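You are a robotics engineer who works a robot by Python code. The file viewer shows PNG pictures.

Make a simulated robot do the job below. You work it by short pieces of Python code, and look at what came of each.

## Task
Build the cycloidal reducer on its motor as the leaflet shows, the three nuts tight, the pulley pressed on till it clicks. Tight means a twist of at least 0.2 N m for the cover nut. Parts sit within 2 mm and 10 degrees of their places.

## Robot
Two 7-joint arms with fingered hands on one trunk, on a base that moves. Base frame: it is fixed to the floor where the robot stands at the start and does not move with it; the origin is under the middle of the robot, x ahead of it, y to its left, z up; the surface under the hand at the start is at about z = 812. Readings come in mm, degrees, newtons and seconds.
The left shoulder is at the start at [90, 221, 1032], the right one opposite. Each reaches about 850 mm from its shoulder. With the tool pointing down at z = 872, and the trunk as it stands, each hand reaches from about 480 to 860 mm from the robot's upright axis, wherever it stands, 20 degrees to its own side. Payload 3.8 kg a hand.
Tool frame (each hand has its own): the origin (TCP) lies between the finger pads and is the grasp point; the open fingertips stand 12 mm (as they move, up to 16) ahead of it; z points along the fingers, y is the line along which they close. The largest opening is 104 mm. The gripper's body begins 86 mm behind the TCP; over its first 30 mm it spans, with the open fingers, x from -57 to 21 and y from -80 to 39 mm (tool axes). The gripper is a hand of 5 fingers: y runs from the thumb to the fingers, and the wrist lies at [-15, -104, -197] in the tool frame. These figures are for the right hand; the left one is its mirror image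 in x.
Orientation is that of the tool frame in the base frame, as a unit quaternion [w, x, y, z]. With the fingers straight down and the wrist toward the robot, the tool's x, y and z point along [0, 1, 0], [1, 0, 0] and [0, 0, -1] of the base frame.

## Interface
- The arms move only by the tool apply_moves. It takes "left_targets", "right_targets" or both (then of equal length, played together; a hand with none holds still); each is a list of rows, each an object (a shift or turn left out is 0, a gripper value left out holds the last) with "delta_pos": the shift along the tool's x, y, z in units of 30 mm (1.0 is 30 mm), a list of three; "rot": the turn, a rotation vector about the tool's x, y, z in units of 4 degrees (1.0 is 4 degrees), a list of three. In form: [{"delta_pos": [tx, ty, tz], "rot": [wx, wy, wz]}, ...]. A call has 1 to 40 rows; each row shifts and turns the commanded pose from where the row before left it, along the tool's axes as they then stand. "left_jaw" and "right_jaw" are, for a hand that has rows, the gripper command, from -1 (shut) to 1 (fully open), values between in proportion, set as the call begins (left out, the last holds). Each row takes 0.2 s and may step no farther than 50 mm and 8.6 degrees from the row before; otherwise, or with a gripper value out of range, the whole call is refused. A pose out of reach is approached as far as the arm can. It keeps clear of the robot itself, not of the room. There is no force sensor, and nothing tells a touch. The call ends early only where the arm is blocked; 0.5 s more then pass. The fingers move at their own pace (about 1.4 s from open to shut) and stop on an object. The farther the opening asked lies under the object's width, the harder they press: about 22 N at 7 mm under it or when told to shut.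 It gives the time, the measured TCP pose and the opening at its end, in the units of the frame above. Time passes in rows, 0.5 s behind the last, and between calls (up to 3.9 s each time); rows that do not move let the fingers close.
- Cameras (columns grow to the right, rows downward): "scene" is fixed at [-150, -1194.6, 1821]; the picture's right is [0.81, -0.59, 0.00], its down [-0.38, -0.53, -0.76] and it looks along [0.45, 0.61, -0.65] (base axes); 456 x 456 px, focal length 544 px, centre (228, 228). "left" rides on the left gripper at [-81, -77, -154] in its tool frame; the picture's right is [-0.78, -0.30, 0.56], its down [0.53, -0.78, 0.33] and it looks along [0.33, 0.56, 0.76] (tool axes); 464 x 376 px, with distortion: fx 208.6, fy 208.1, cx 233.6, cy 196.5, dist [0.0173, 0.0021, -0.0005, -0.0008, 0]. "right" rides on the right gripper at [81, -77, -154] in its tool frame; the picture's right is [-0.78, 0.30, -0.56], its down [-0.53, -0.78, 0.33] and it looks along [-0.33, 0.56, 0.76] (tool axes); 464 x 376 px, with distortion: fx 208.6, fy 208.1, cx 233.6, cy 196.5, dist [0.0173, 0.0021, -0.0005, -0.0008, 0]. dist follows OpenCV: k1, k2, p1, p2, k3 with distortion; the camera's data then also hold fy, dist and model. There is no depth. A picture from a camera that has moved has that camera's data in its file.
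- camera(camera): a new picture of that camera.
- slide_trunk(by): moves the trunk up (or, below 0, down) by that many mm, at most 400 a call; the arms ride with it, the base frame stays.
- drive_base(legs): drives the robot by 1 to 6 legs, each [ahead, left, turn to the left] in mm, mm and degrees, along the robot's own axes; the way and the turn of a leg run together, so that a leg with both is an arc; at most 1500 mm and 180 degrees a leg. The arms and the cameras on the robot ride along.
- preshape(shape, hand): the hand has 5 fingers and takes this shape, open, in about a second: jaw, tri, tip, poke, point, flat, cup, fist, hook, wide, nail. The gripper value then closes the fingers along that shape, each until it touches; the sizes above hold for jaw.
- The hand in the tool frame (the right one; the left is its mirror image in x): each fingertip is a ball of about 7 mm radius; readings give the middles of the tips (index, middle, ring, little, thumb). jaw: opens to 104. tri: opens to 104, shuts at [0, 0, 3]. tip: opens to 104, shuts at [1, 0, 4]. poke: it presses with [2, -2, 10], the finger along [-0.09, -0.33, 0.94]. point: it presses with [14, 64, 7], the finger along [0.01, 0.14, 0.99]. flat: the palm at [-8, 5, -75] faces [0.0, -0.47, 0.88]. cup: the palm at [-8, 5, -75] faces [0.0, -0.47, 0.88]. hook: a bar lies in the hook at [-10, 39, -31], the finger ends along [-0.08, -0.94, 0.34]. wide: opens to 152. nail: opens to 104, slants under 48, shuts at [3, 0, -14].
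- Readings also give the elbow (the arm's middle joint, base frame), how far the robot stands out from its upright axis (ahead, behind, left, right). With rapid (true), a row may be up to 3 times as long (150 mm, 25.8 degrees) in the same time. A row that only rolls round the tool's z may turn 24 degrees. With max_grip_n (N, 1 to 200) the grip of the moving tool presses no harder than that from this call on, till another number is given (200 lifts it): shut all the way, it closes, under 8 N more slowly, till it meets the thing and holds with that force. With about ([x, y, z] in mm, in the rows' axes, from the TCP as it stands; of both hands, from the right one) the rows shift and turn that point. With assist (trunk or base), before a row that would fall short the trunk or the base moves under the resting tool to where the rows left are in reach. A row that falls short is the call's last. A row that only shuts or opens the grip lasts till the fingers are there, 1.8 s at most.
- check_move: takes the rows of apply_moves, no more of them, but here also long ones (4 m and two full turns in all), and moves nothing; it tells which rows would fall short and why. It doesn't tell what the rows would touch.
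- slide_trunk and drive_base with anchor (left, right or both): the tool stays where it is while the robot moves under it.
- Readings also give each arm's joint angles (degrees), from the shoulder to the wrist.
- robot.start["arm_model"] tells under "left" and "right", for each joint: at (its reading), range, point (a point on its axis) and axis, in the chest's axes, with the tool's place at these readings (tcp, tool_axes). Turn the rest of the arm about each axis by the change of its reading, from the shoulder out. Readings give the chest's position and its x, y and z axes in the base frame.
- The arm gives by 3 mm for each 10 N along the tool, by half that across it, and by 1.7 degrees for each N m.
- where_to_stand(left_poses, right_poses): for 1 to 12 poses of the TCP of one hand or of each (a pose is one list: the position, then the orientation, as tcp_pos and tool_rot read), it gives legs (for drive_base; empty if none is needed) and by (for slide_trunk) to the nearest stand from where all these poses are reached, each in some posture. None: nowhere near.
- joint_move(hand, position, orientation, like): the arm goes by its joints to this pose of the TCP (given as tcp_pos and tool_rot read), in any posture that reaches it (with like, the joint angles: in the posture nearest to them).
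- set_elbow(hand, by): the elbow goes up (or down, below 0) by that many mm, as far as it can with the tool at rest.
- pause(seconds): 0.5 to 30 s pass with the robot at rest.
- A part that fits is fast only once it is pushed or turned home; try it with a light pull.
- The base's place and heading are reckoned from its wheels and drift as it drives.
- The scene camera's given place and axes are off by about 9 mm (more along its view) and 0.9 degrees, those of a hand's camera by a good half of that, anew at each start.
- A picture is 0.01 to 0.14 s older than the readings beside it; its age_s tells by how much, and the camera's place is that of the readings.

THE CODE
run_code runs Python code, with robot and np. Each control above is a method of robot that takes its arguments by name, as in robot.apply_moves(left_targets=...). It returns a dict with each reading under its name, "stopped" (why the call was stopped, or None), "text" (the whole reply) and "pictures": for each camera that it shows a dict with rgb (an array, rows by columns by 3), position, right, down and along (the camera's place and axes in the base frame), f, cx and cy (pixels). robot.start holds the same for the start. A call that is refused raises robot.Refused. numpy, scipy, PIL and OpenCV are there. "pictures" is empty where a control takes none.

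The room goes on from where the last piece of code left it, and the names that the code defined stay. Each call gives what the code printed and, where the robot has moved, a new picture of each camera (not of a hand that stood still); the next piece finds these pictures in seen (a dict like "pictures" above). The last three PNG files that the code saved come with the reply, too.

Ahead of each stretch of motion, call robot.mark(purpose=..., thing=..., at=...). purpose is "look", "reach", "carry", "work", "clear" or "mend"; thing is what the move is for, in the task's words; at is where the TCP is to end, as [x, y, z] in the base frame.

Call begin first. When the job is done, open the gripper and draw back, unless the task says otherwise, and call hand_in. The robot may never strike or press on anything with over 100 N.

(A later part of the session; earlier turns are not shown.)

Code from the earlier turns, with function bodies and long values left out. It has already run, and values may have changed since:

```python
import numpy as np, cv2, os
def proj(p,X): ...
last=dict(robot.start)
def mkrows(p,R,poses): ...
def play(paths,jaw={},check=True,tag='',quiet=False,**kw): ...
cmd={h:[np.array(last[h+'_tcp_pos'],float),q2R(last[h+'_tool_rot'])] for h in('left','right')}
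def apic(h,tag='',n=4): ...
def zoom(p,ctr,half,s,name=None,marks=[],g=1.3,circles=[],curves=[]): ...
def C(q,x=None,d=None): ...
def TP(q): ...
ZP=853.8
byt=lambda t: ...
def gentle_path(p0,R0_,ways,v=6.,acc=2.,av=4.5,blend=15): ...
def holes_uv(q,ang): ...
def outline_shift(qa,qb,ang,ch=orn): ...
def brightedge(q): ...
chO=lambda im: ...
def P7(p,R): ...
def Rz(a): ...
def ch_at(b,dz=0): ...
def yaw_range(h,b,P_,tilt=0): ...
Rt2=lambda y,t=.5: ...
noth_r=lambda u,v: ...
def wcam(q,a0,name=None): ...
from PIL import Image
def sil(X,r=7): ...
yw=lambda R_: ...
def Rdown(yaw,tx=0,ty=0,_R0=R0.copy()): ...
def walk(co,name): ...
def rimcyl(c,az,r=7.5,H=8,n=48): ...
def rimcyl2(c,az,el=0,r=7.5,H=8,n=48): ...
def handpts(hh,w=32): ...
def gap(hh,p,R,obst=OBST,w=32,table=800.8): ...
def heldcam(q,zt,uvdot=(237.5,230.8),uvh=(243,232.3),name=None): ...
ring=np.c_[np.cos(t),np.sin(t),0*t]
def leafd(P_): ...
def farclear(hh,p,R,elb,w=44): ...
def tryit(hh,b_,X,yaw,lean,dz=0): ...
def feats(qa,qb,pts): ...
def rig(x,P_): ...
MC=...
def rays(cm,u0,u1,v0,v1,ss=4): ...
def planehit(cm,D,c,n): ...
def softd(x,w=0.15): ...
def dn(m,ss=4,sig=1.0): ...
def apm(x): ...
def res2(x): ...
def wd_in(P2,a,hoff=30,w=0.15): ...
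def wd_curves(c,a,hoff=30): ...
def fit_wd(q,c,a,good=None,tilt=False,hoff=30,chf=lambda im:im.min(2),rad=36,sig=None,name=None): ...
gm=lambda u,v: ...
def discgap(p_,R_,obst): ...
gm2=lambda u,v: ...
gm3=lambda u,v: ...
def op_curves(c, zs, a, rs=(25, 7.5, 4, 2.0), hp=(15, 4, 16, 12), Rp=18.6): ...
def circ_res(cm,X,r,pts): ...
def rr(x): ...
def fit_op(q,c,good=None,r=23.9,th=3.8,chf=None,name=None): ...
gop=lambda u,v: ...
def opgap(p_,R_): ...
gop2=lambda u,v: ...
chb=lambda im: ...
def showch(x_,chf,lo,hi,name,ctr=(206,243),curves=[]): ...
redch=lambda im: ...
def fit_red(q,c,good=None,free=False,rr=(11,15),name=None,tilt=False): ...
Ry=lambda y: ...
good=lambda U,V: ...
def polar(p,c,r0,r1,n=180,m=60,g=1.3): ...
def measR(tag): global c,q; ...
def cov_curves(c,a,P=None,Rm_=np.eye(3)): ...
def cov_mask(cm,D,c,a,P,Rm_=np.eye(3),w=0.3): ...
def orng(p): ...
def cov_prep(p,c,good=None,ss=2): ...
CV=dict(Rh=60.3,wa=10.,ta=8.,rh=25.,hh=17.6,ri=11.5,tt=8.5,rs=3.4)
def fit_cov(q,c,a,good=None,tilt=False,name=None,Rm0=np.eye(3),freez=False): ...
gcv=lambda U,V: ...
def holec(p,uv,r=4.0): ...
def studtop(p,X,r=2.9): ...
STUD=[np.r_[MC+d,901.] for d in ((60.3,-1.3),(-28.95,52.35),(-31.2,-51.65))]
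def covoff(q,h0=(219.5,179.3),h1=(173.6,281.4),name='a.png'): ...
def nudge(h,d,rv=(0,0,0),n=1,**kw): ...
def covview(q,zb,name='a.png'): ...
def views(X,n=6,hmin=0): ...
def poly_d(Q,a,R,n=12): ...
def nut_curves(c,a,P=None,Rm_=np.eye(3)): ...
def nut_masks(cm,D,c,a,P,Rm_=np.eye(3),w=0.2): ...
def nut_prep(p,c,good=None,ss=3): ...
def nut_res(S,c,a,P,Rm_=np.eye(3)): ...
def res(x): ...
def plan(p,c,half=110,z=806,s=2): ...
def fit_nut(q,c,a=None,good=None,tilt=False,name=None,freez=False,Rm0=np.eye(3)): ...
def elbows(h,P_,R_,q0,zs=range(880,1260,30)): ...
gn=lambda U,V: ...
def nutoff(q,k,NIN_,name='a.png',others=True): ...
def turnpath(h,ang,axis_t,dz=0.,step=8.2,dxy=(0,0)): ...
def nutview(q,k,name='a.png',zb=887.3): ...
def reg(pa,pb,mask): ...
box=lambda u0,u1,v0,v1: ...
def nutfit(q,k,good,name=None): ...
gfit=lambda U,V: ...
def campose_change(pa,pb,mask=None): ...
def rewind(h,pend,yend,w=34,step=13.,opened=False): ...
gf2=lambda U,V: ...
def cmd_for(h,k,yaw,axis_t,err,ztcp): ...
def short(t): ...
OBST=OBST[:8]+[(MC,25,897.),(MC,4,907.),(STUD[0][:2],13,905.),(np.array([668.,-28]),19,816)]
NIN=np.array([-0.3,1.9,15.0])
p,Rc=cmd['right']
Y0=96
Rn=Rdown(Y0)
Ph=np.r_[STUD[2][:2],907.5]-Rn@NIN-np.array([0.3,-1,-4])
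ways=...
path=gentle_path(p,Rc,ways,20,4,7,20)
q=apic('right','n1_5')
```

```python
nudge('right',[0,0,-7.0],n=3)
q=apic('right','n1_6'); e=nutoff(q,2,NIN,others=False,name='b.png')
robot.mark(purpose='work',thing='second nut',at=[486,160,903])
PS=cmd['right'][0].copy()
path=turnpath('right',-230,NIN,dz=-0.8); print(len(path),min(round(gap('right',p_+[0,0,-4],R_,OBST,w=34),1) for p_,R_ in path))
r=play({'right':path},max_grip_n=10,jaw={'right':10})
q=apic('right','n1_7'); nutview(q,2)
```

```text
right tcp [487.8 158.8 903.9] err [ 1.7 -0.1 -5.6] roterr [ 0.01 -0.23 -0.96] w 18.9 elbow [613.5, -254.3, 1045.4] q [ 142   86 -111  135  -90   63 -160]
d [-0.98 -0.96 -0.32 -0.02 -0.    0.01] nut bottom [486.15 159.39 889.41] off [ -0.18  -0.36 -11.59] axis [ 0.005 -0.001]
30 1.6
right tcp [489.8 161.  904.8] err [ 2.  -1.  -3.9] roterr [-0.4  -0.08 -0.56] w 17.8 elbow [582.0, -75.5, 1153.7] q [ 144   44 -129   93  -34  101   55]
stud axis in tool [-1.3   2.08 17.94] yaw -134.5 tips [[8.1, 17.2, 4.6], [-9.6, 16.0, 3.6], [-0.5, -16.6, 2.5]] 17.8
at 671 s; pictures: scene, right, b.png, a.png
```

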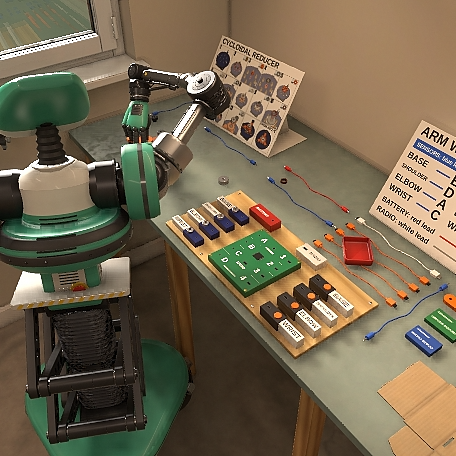

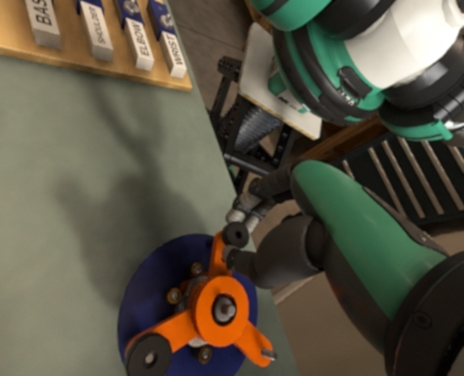

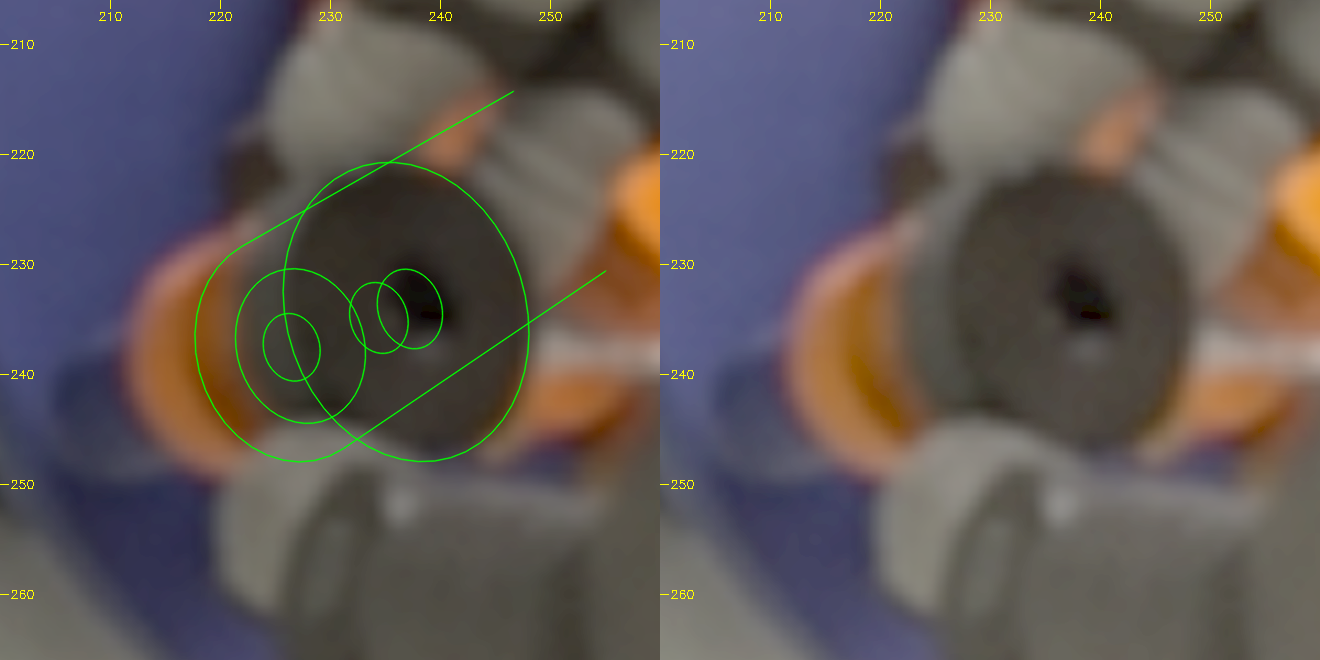

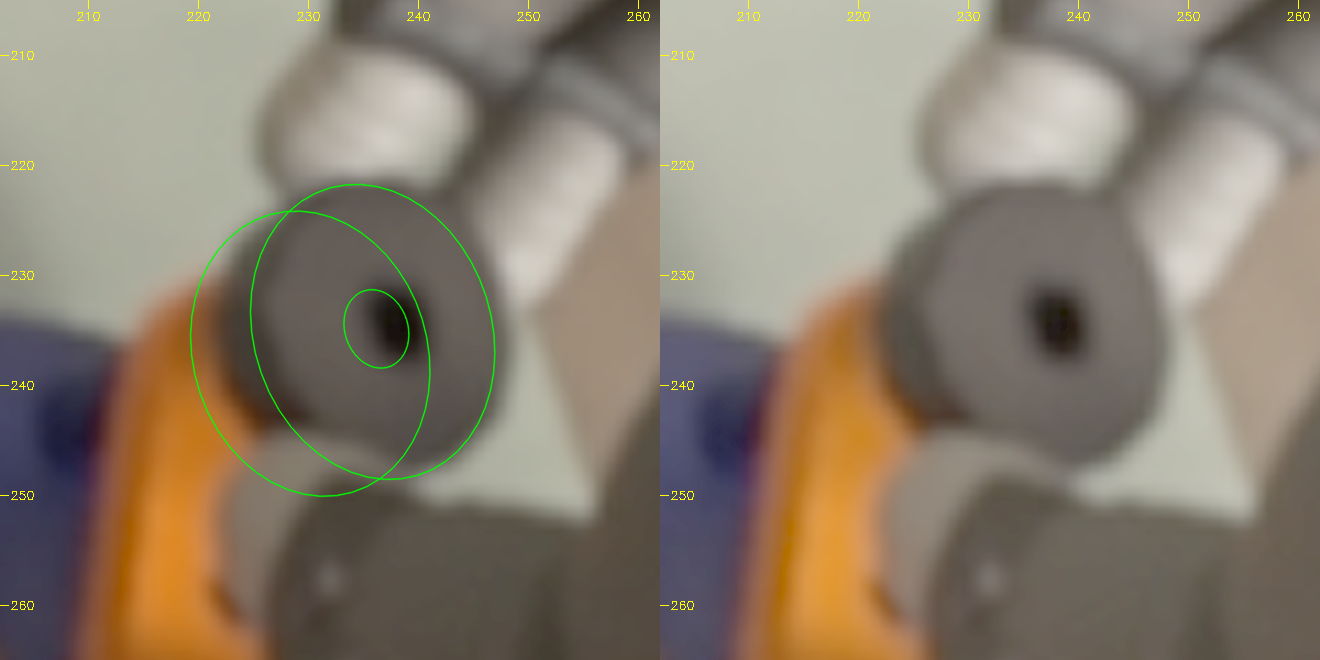

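```python
gf3=lambda U,V:(U>242)&(V>234)&(V<248)&(U<251+(V-234)*0.3)
print(nutfit(q,2,gf3))
for i,ob in enumerate(OBST): print(i,min(round(gap('right',p_+[0,0,-4],R_,[ob],w=34),1) for p_,R_ in path))
print(cmd['right'][0],PS)
```

```text
(np.float64(889.95), np.float64(4.7))
0 35.4
1 20.7
2 66.2
3 64.7
4 19.2
5 58.2
6 57.7
7 11.8
8 1.6
9 15.7
10 47.4
11 90.4
[487.77025208 162.00923853 908.7       ] [486.13484675 158.92994028 909.5       ]
at 671 s; pictures: none, as the robot has not moved
```

```python
def stroke(k,ps,y0,ang,tag,force=12,w=33,dz=-0.5,dxy=(0,0),axis=None,fitmask=None):
    r=rewind('right',ps,y0,w=w)
    assert r is not None and not r['stopped'] and last['right_elbow'][2]>990
    play({'right':[tuple(cmd['right'])]},jaw={'right':8},check=False,max_grip_n=force,quiet=True)
    r=play({'right':turnpath('right',ang,NIN if axis is None else axis,dz=dz,dxy=dxy)}); assert r is not None and not r['stopped']
    q=apic('right',tag); nutview(q,k); print('   ->',nutfit(q,k,fitmask or gf3)); return q
PS=np.array([485.7,158.9,908.3]); qs=[]
for i in range(3):
    q=stroke(2,PS-[0,0,0.55*i],Y0,-230,'n1_s%d'%(i+2)); qs.append(q)
    if abs(q['tips'][4][0])>2.5: break
Image.fromarray(np.hstack([zoom(q_,(236,235),30,7,g=1.8) for q_ in qs])).save('b.png')
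```

```text
right tcp [487.4 157.9 905.8] err [ 1.7 -1.  -2.5] roterr [-0.1  -0.23 -0.61] w 32.4 elbow [611.7, -254.4, 1050.0] q [ 143   86 -112  135  -90   64 -160]
right tcp [489.9 162.  904.6] err [ 2.6  0.  -3.2] roterr [-0.3  -0.13 -0.31] w 19.4 elbow [582.7, -74.6, 1148.4] q [ 144   44 -128   93  -35  102   56]
stud axis in tool [-2.51  2.36 18.17] yaw -134.2 tips [[9.0, 15.8, 4.0], [-9.4, 18.3, 3.8], [1.5, -16.2, 1.6]] 19.4
   -> (np.float64(889.48), np.float64(11.2))
right tcp [489.8 158.6 904.7] err [ 4.1 -0.3 -3. ] roterr [ 0.   0.  -0.5] w 32.7 elbow [610.5, -253.6, 1049.3] q [ 143   86 -112  135  -90   63 -161]
right tcp [488.9 163.5 904.2] err [ 1.6  1.5 -3. ] roterr [-0.09 -0.21 -0.41] w 19.3 elbow [585.6, -75.1, 1147.5] q [ 143   44 -128   92  -35  101   55]
stud axis in tool [-0.65  2.57 17.55] yaw -134.4 tips [[9.0, 17.9, 4.0], [-8.7, 16.6, 3.6], [-0.5, -14.9, 2.7]] 19.3
   -> (np.float64(888.97), np.float64(2.1))
right tcp [488.2 159.5 905.2] err [ 2.5  0.6 -2. ] roterr [ 0.11  0.01 -0.61] w 33.3 elbow [610.9, -251.4, 1047.1] q [ 146   86 -114  135  -89   63 -161]
right tcp [487.5 163.  905.1] err [ 0.2  1.  -1.6] roterr [-0.55 -0.15 -0.31] w 21.0 elbow [584.2, -77.4, 1149.8] q [ 143   44 -128   92  -34  102   55]
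stud axis in tool [-0.76  3.19 17.93] yaw -134.3 tips [[9.1, 17.8, 3.4], [-9.0, 17.9, 3.9], [1.6, -15.2, 1.9]] 21.0
   -> (np.float64(888.27), np.float64(7.6))
at 714 s; pictures: scene, right, a.png, b.png
```

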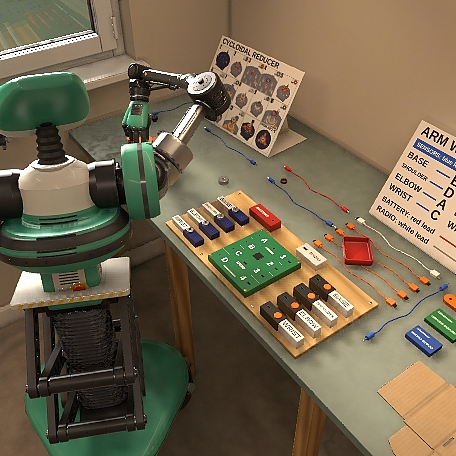

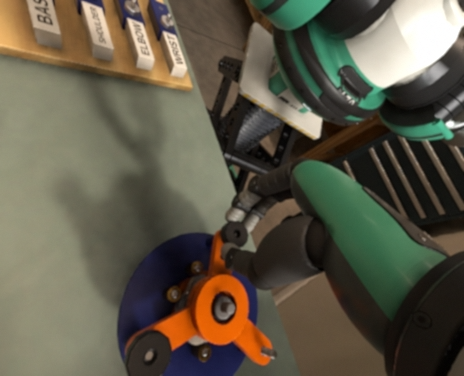

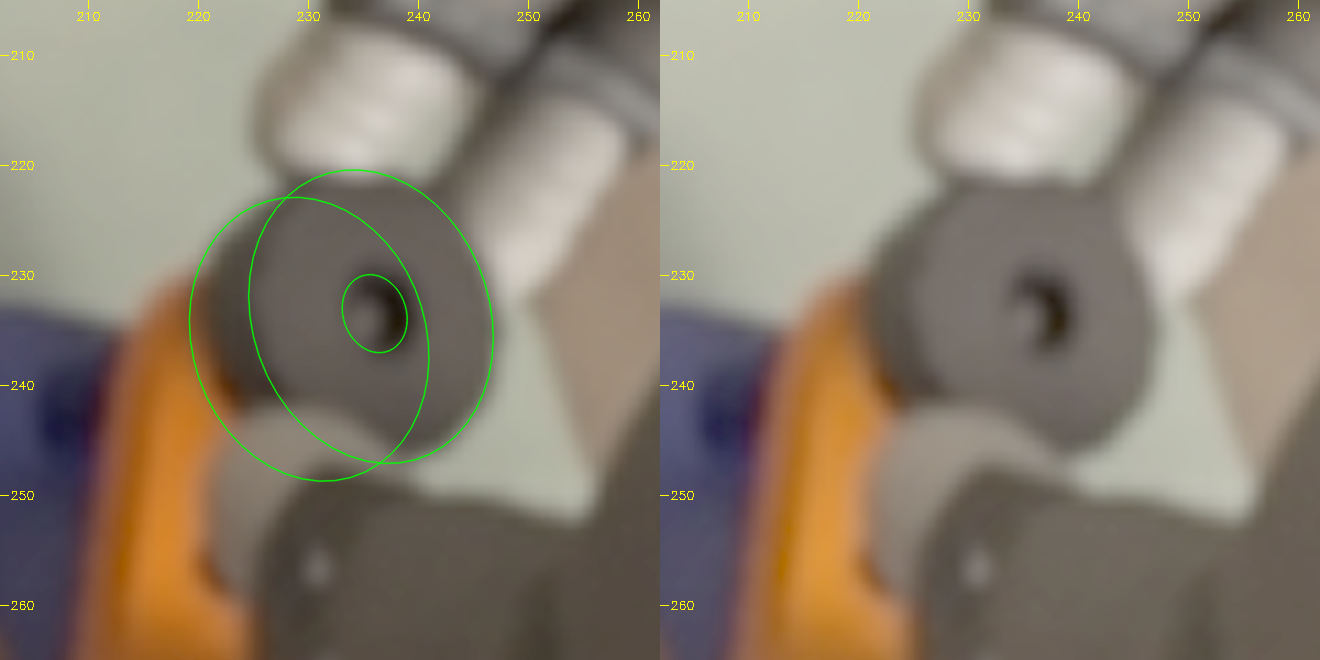

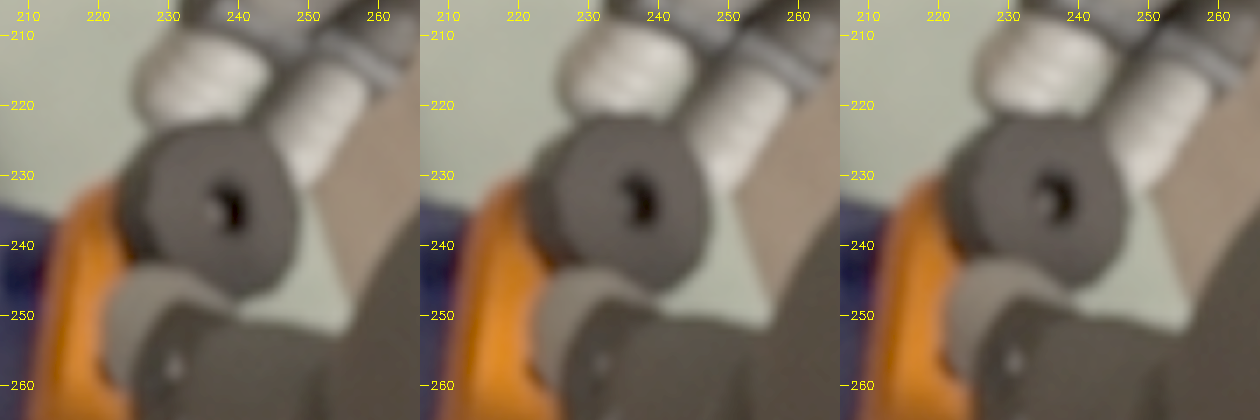

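```python
q=stroke(2,np.array([485.4,159.4,904.9]),Y0,-150,'n1_s5',force=14,dz=-0.4,axis=np.array([-1.0,2.0,15]))
```

```text
right tcp [489.5 160.1 904.4] err [ 4.1  0.7 -0.5] roterr [ 0.23 -0.1  -0.27] w 32.6 elbow [610.4, -251.6, 1045.5] q [ 144   86 -113  135  -89   63 -161]
right tcp [488.4 163.6 903.4] err [ 2.6 -0.1 -1.1] roterr [-0.15 -0.65 -0.36] w 19.8 elbow [559.7, -44.9, 1169.9] q [ 144   36 -122  107  -66  113   -4]
stud axis in tool [-2.58  1.75 16.21] yaw -54.3 tips [[7.2, 16.3, 3.7], [-9.5, 16.4, 3.5], [0.2, -16.0, 2.4]] 19.8
   -> (np.float64(888.2), np.float64(18.7))
at 725 s; pictures: scene, right, a.png
```

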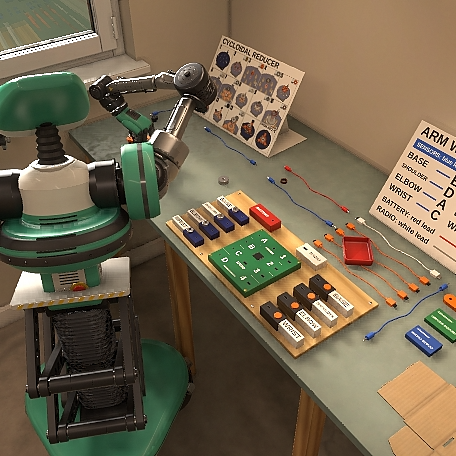

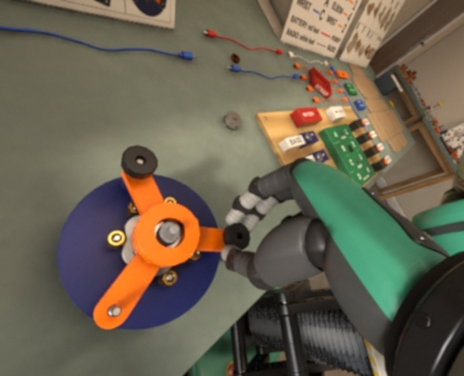

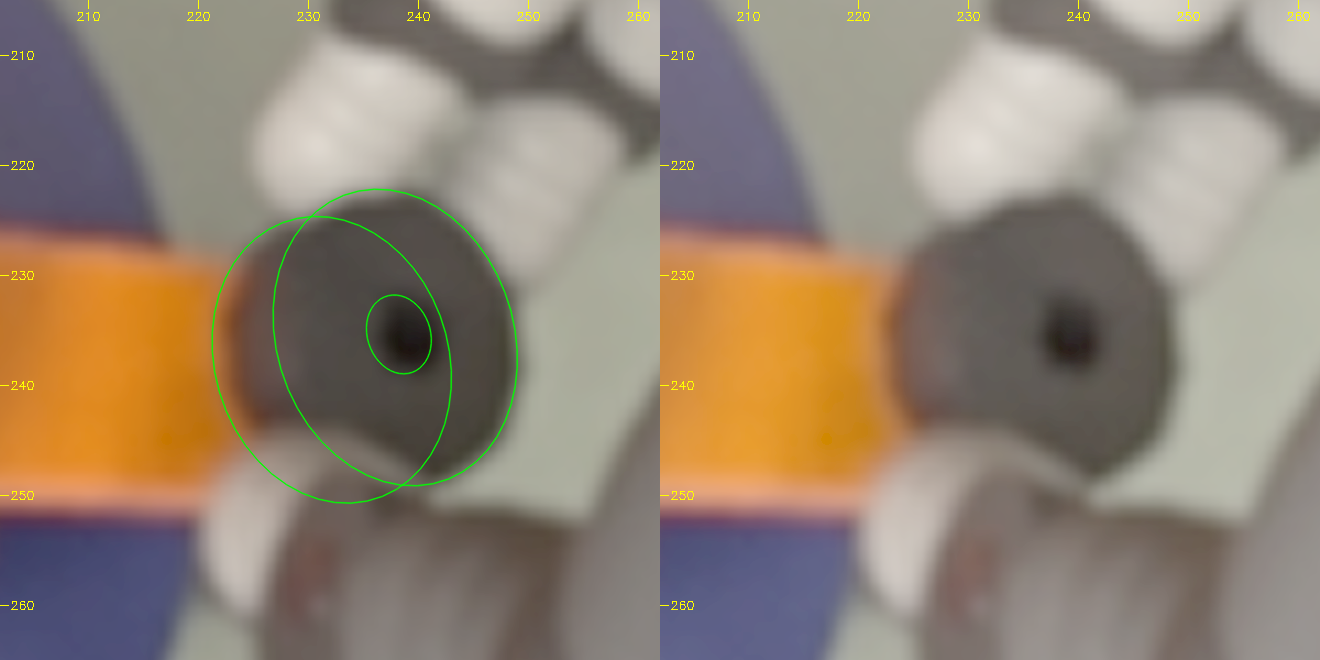

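```python
AX=np.array([-1.8,1.9,15])
r=play({'right':turnpath('right',-45,AX,dz=-0.4,step=7)},jaw={'right':0},max_grip_n=200)
q=apic('right','n1_s5b'); nutview(q,2); print(nutfit(q,2,gf3),'free',(18.7-45)%30)
```

```text
right tcp [487.9 163.  903.7] err [ 0.3  0.3 -0.4] roterr [-0.47 -0.19 -0.29] w 18.6 elbow [566.1, -44.8, 1161.2] q [ 142   37 -127   94  -45  110   28]
stud axis in tool [-1.83  2.63 16.04] yaw -99.3 tips [[8.6, 16.1, 4.1], [-9.5, 16.4, 3.5], [0.5, -14.8, 1.9]] 18.6
(np.float64(888.03), np.float64(7.8)) free 3.6999999999999993
at 727 s; pictures: scene, right, a.png
```

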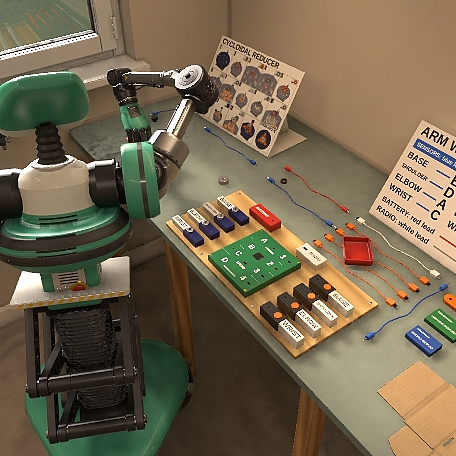

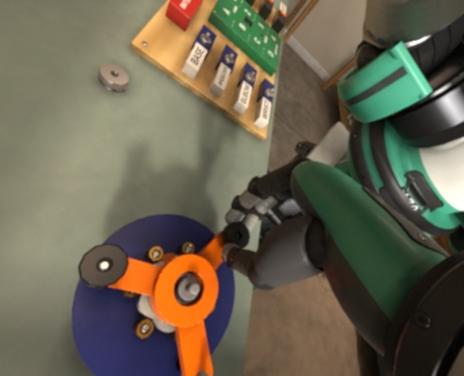

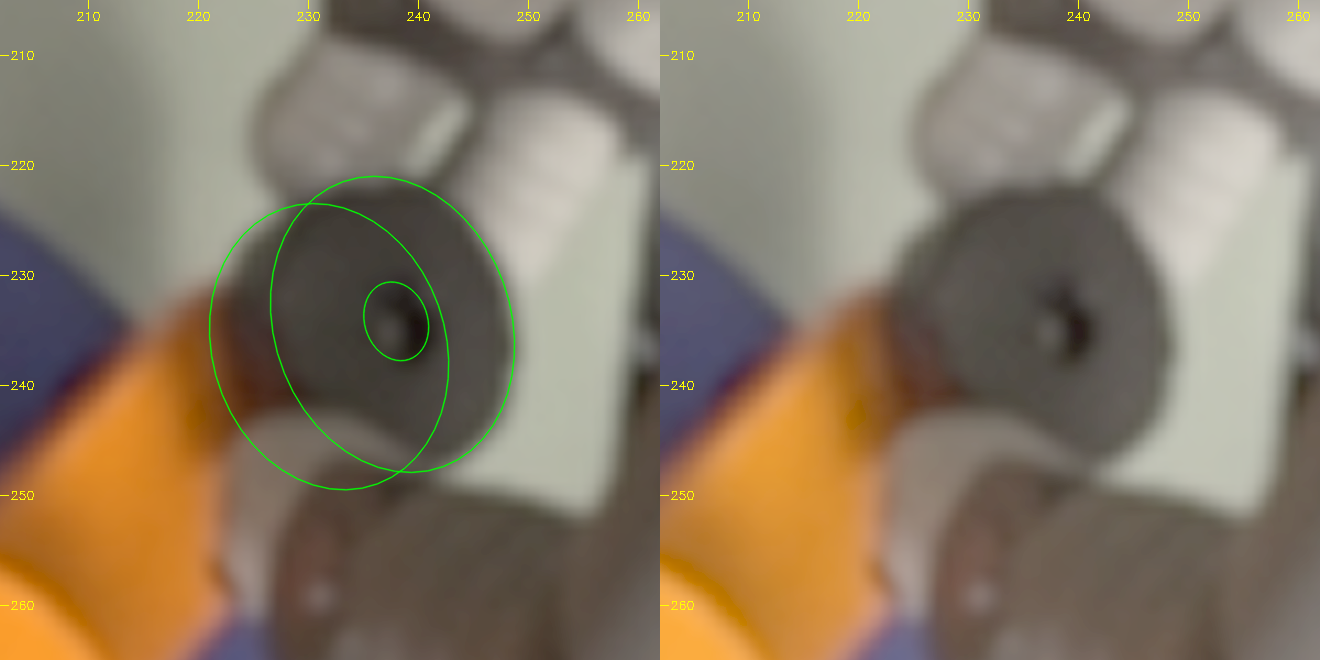

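```python
r=play({'right':turnpath('right',-38,AX,dz=-0.3,step=7)})
q=apic('right','n1_s5c'); nutview(q,2); print(nutfit(q,2,gf3),'free',(7.8-38)%30)
```

```text
right tcp [489.6 160.8 903.8] err [ 1.5 -0.3 -0. ] roterr [-0.75 -0.3  -0.03] w 17.6 elbow [588.1, -79.2, 1143.9] q [ 143   45 -128   92  -34  101   58]
stud axis in tool [-2.14  3.12 16.32] yaw -137.0 tips [[7.6, 15.9, 3.4], [-8.9, 18.6, 3.5], [0.5, -14.8, 1.9]] 17.6
(np.float64(888.08), np.float64(0.8)) free 29.8
at 729 s; pictures: scene, right, a.png
```

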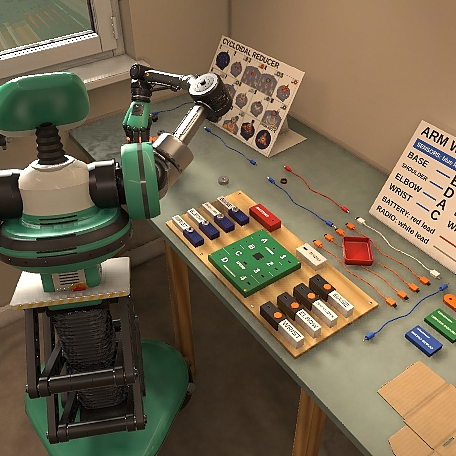

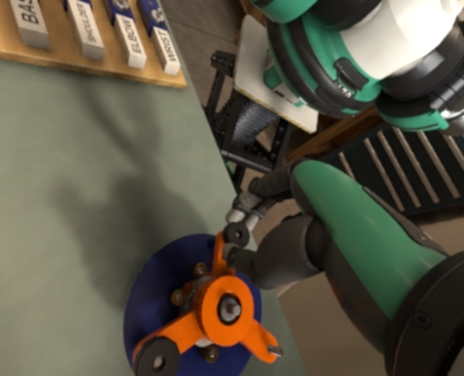

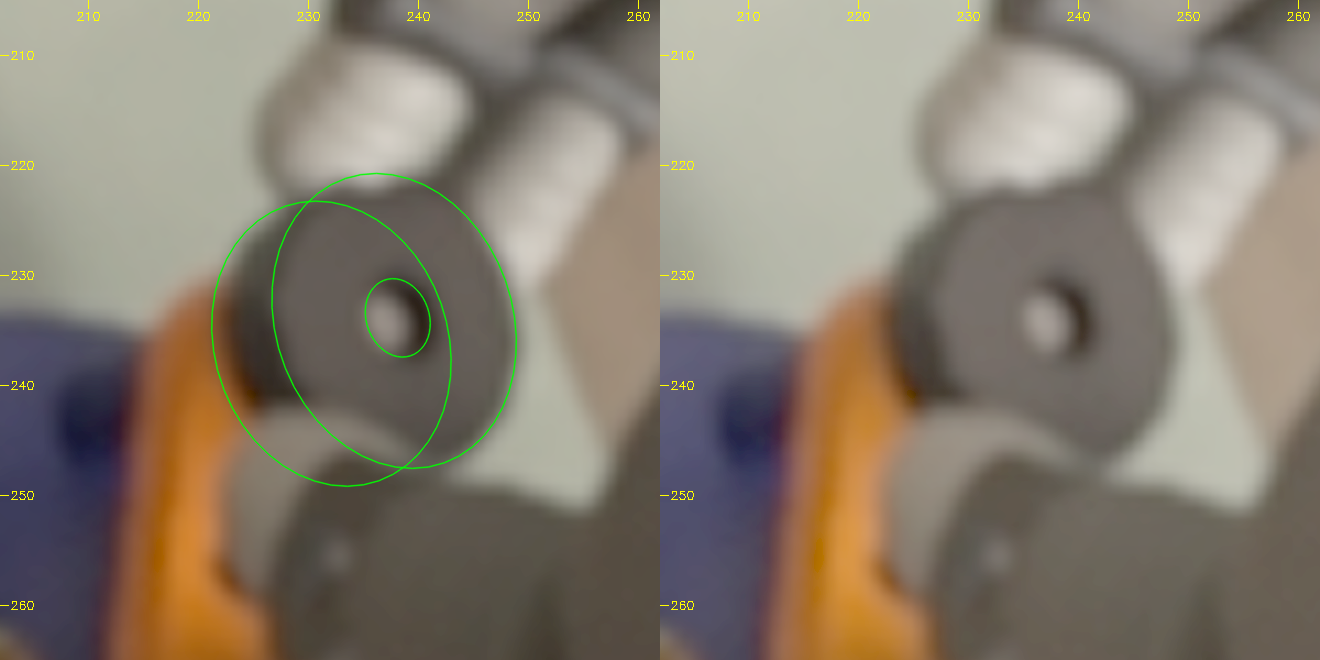

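```python
err=TP(q)[0]-cmd['right'][0]; print(err)
pe=cmd_for('right',2,-30,AX[:2],np.array([1.3,-1.0,-0.6]),902.4); print(pe,cmd['right'][0])
r=rewind('right',pe,-30,w=33)
q=apic('right','n1_6a'); nutview(q,2,'b.png'); print(nutfit(q,2,gf3))
r=play({'right':[tuple(cmd['right'])]},jaw={'right':0},check=False,max_grip_n=200)
r=play({'right':turnpath('right',-45,AX,dz=0,step=7)})
q=apic('right','n1_6b'); nutview(q,2); print(nutfit(q,2,gf3),'free',(0.8-45)%30)
```

```text
[ 1.90689512 -0.57267412 -0.17640236]
[484.28915097 163.25973615 903.        ] [488.09664193 161.08360597 903.8       ]
right tcp [488.2 164.8 902.3] err [ 3.9  1.5 -0.7] roterr [-0.1  -0.06  0.1 ] w 31.8 elbow [565.3, -64.5, 1173.5] q [ 147   39 -122  116  -77  109  -22]
stud axis in tool [-4.42  1.08 14.75] yaw -29.9 tips [[9.1, 24.1, 4.2], [-8.8, 24.1, 3.6], [0.0, -24.3, 2.6]] 31.8
(np.float64(889.28), np.float64(29.7))
right tcp [488.3 165.5 900.9] err [ 4.   2.2 -2.1] roterr [ 0.06 -0.1  -0.1 ] w 20.0 elbow [567.9, -65.8, 1178.6] q [ 147   39 -122  116  -77  109  -22]
right tcp [491.2 165.  900.7] err [ 4.9  1.9 -2.3] roterr [-0.44 -0.17  0.17] w 16.2 elbow [557.8, -39.7, 1163.0] q [ 143   35 -124   99  -56  113   10]
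stud axis in tool [-5.54  3.13 14.1 ] yaw -74.7 tips [[9.8, 11.7, 2.4], [-9.4, 19.0, 3.7], [-4.5, -15.1, 1.4]] 16.2
(np.float64(888.76), np.float64(2.6)) free 15.799999999999997
at 736 s; pictures: scene, right, b.png, a.png
```

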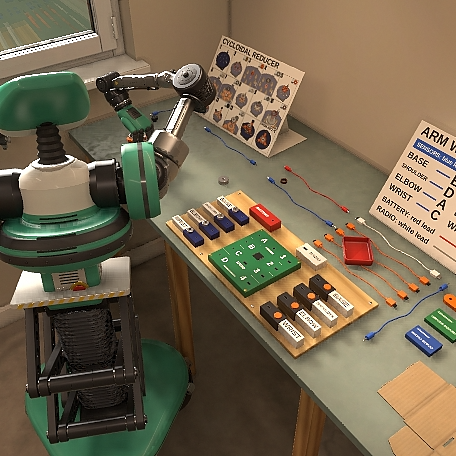

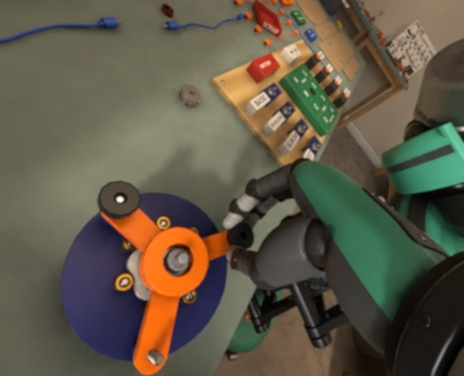

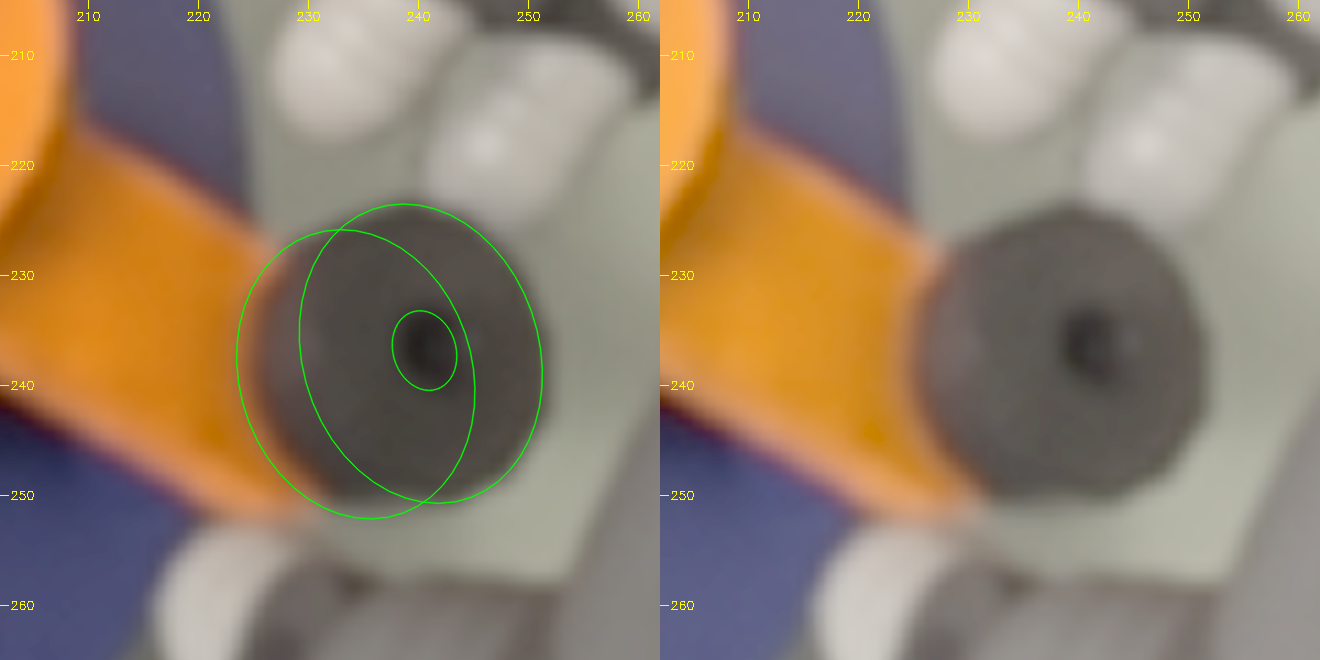

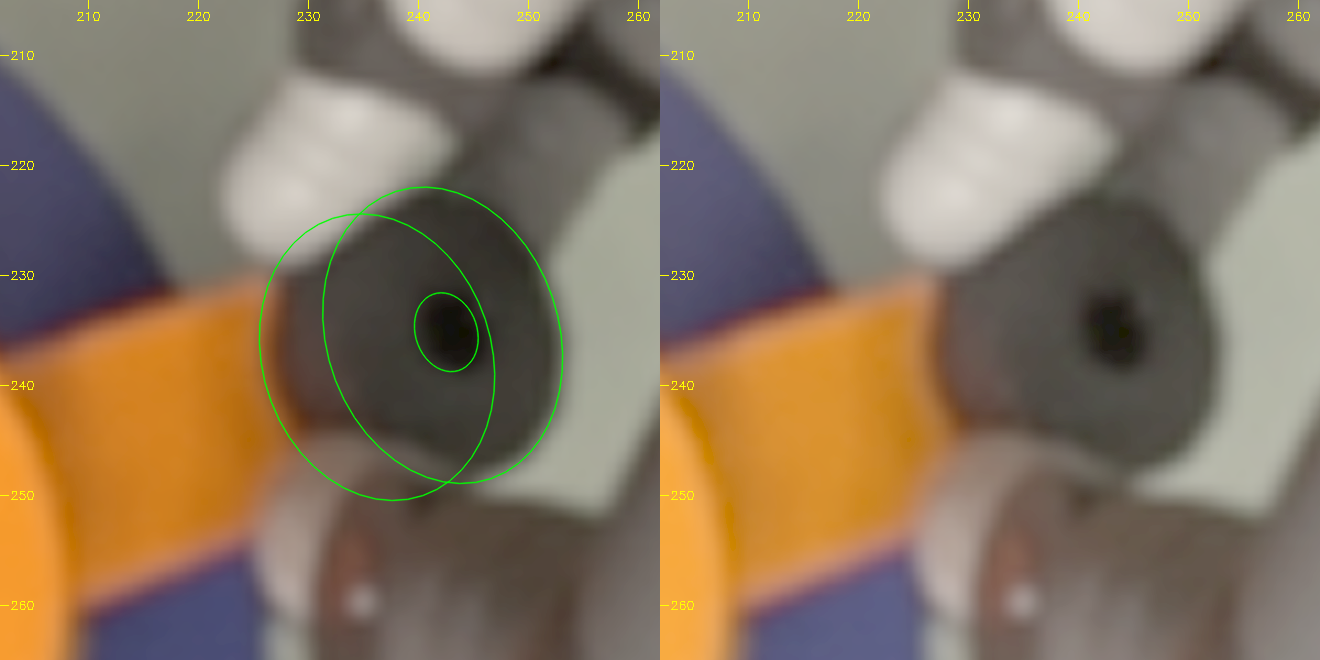

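```python
qa=q
r=play({'right':[tuple(cmd['right'])]},jaw={'right':35},check=False)
q=apic('right','n1_6c'); nutview(q,2); d=campose_change(qa,q); print('lateral in tool',(TP(q)[1].T@d[:3]).round(2),'twist about',round(-d[5]/1.7,2),nutfit(q,2,gf3))
```

```text
right tcp [488.3 163.9 902. ] err [ 2.   0.8 -1. ] roterr [-0.45 -0.06 -0.07] w 35.6 elbow [560.3, -40.3, 1165.5] q [ 143   35 -124   99  -56  113   11]
stud axis in tool [-3.95  2.71 14.62] yaw -75.0 tips [[8.9, 25.5, 3.6], [-7.9, 26.0, 3.9], [-0.7, -25.5, 3.0]] 35.6
n 196 hand moved [-1.56 -0.89  0.69] turned [ 0.044  0.114 -0.314] med 0.097
lateral in tool [-1.74  0.46 -0.69] twist about 0.18 (np.float64(888.04), np.float64(10.0))
at 738 s; pictures: scene, right, a.png
```

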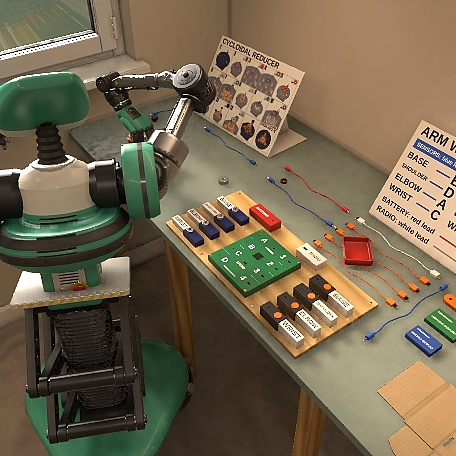

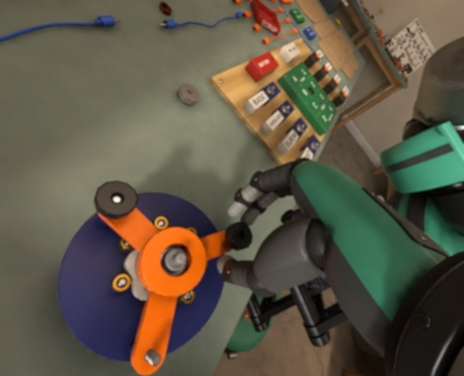

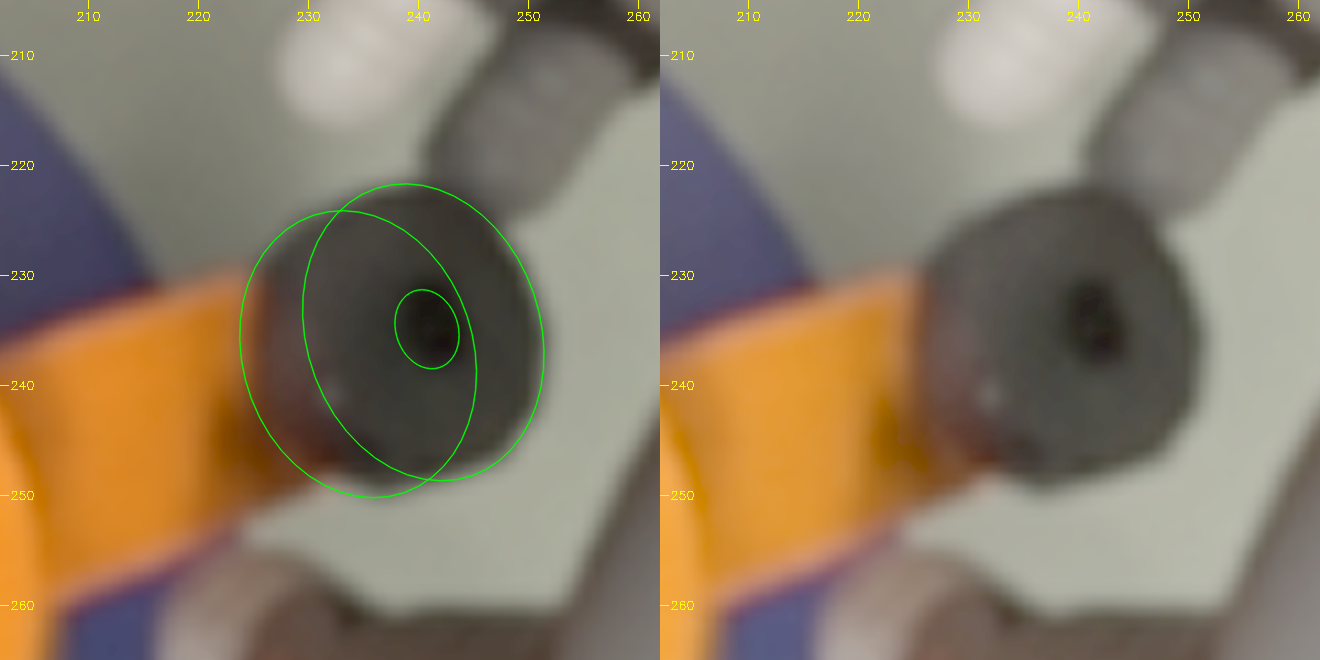

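```python
def nutang(q,k):
    u,v=proj(C(q),np.r_[STUD[k][:2],904.5]); return [nutfit(q,k,lambda U,V:(U>u+a)&(V>v+b)&(V<v+c_)&(U<u+14)) for a,b,c_ in ((6,0,13),(5,-1,11))]
print([(t,nutang(byt(t),2)) for t in ('n1_s5c','n1_6a','n1_6b','n1_6c')])
R=cmd['right'][1]; nudge('right',R@np.array([-2.3,0.4,0]),n=1)
q=apic('right','n1_6d'); nutview(q,2,'b.png')
r=play({'right':[tuple(cmd['right'])]},jaw={'right':0},check=False,max_grip_n=200)
tp,R=TP(q); ax=R.T@(STUD[2]-tp); ax[2]=15
r=play({'right':turnpath('right',-34,(ax+AX)/2,dz=0,step=7)})
q=apic('right','n1_6e'); nutview(q,2); print(nutang(q,2))
```

```text
[('n1_s5c', [(np.float64(887.82), np.float64(1.9)), (np.float64(887.83), np.float64(29.4))]), ('n1_6a', [(np.float64(888.79), np.float64(29.2)), (np.float64(889.21), np.float64(0.6))]), ('n1_6b', [(np.float64(887.88), np.float64(10.8)), (np.float64(887.93), np.float64(11.1))]), ('n1_6c', [(np.float64(887.75), np.float64(10.6)), (np.float64(887.95), np.float64(10.4))])]
right tcp [487.8 162.2 901.9] err [ 3.6  0.1 -1.1] roterr [-0.45 -0.06 -0.07] w 35.6 elbow [563.1, -39.2, 1164.9] q [ 143   35 -124  100  -56  113   11]
stud axis in tool [-2.    2.37 15.13] yaw -75.0 tips [[8.9, 25.5, 3.6], [-7.9, 26.0, 3.9], [-0.7, -25.5, 3.0]] 35.6
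right tcp [489.  162.9 900.9] err [ 4.8  0.8 -2.1] roterr [-0.45 -0.06 -0.07] w 19.2 elbow [560.5, -38.3, 1164.7] q [ 143   35 -124  100  -56  113   11]
right tcp [490.  161.6 902.2] err [ 4.6  0.7 -0.8] roterr [-0.51 -0.26  0.24] w 16.5 elbow [570.2, -49.0, 1158.4] q [ 144   38 -128   93  -41  108   35]
stud axis in tool [-3.24  2.25 14.67] yaw -108.8 tips [[9.2, 14.1, 2.9], [-10.3, 16.8, 4.0], [-4.6, -15.4, 2.2]] 16.5
[(np.float64(887.96), np.float64(9.5)), (np.float64(888.18), np.float64(10.3))]
at 742 s; pictures: scene, right, b.png, a.png
```

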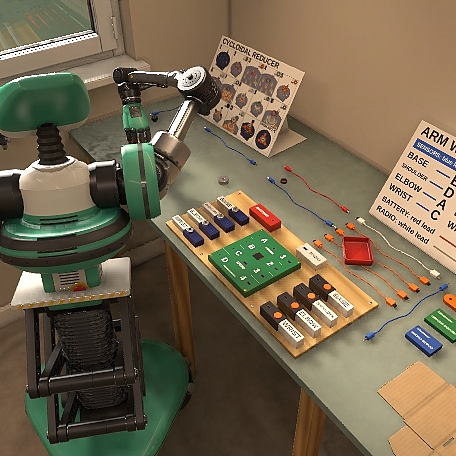

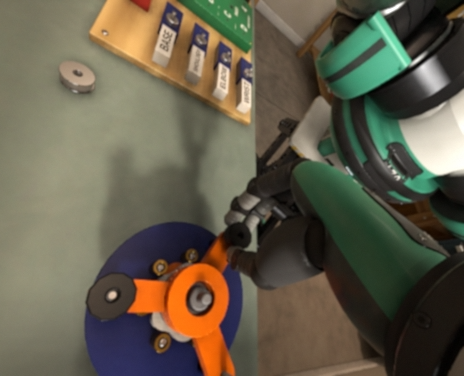

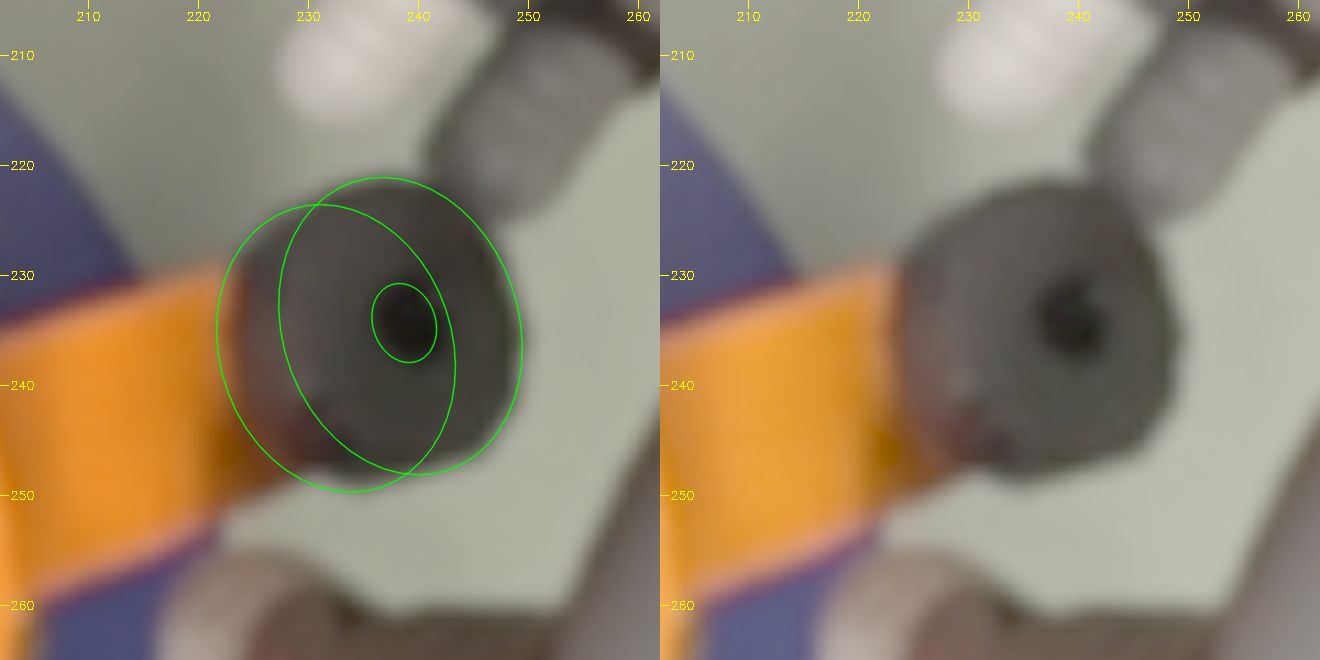

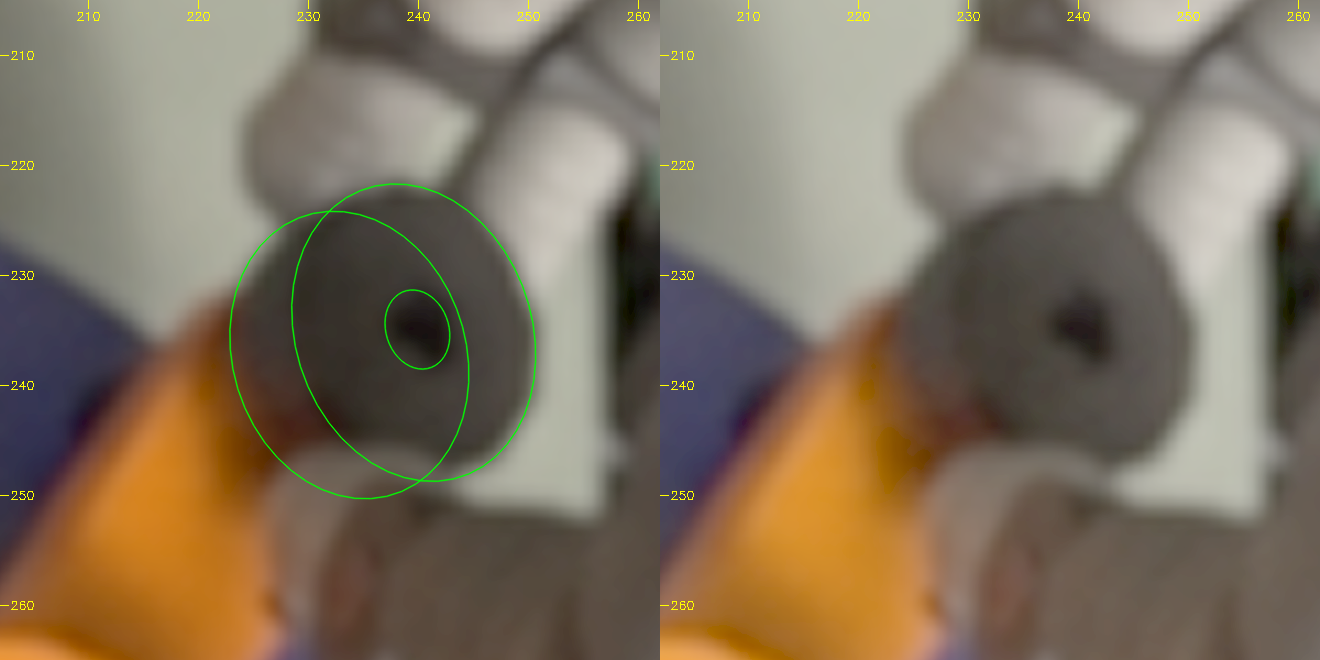

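```python
r=play({'right':turnpath('right',-12,np.array([-2.0,2.2,15]),dz=0,step=7)})
q=apic('right','n1_6f'); nutview(q,2,'b.png'); print(nutang(q,2))
qa=q
r=play({'right':[tuple(cmd['right'])]},jaw={'right':35},check=False)
q=apic('right','n1_6g'); nutview(q,2); d=campose_change(qa,q); print('lateral in tool',(TP(q)[1].T@d[:3]).round(2),'twist about',round(-d[5]/1.7,2),nutang(q,2))
```

```text
right tcp [490.4 161.1 901.4] err [ 4.8  0.8 -1.6] roterr [-0.22  0.06  0.15] w 17.2 elbow [577.6, -61.6, 1152.0] q [ 144   40 -129   92  -37  105   44]
stud axis in tool [-3.16  2.05 14.89] yaw -120.8 tips [[8.1, 14.5, 2.8], [-8.7, 17.2, 4.3], [-3.7, -15.5, 1.9]] 17.2
[(np.float64(887.54), np.float64(0.7)), (np.float64(888.02), np.float64(1.9))]
right tcp [490.4 162.  902.6] err [ 4.8  1.7 -0.4] roterr [-0.14 -0.08 -0.21] w 36.6 elbow [574.4, -59.7, 1156.6] q [ 144   40 -129   92  -37  105   44]
stud axis in tool [-2.78  2.61 15.35] yaw -121.2 tips [[8.9, 25.6, 3.8], [-9.4, 24.8, 3.9], [0.2, -25.7, 3.3]] 36.6
n 114 hand moved [-0.14  0.62  0.3 ] turned [ 0.073 -0.017 -0.468] med 0.082
lateral in tool [-0.44 -0.46 -0.3 ] twist about 0.28 [(np.float64(887.48), np.float64(1.6)), (np.float64(887.83), np.float64(3.8))]
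at 744 s; pictures: scene, right, b.png, a.png
```

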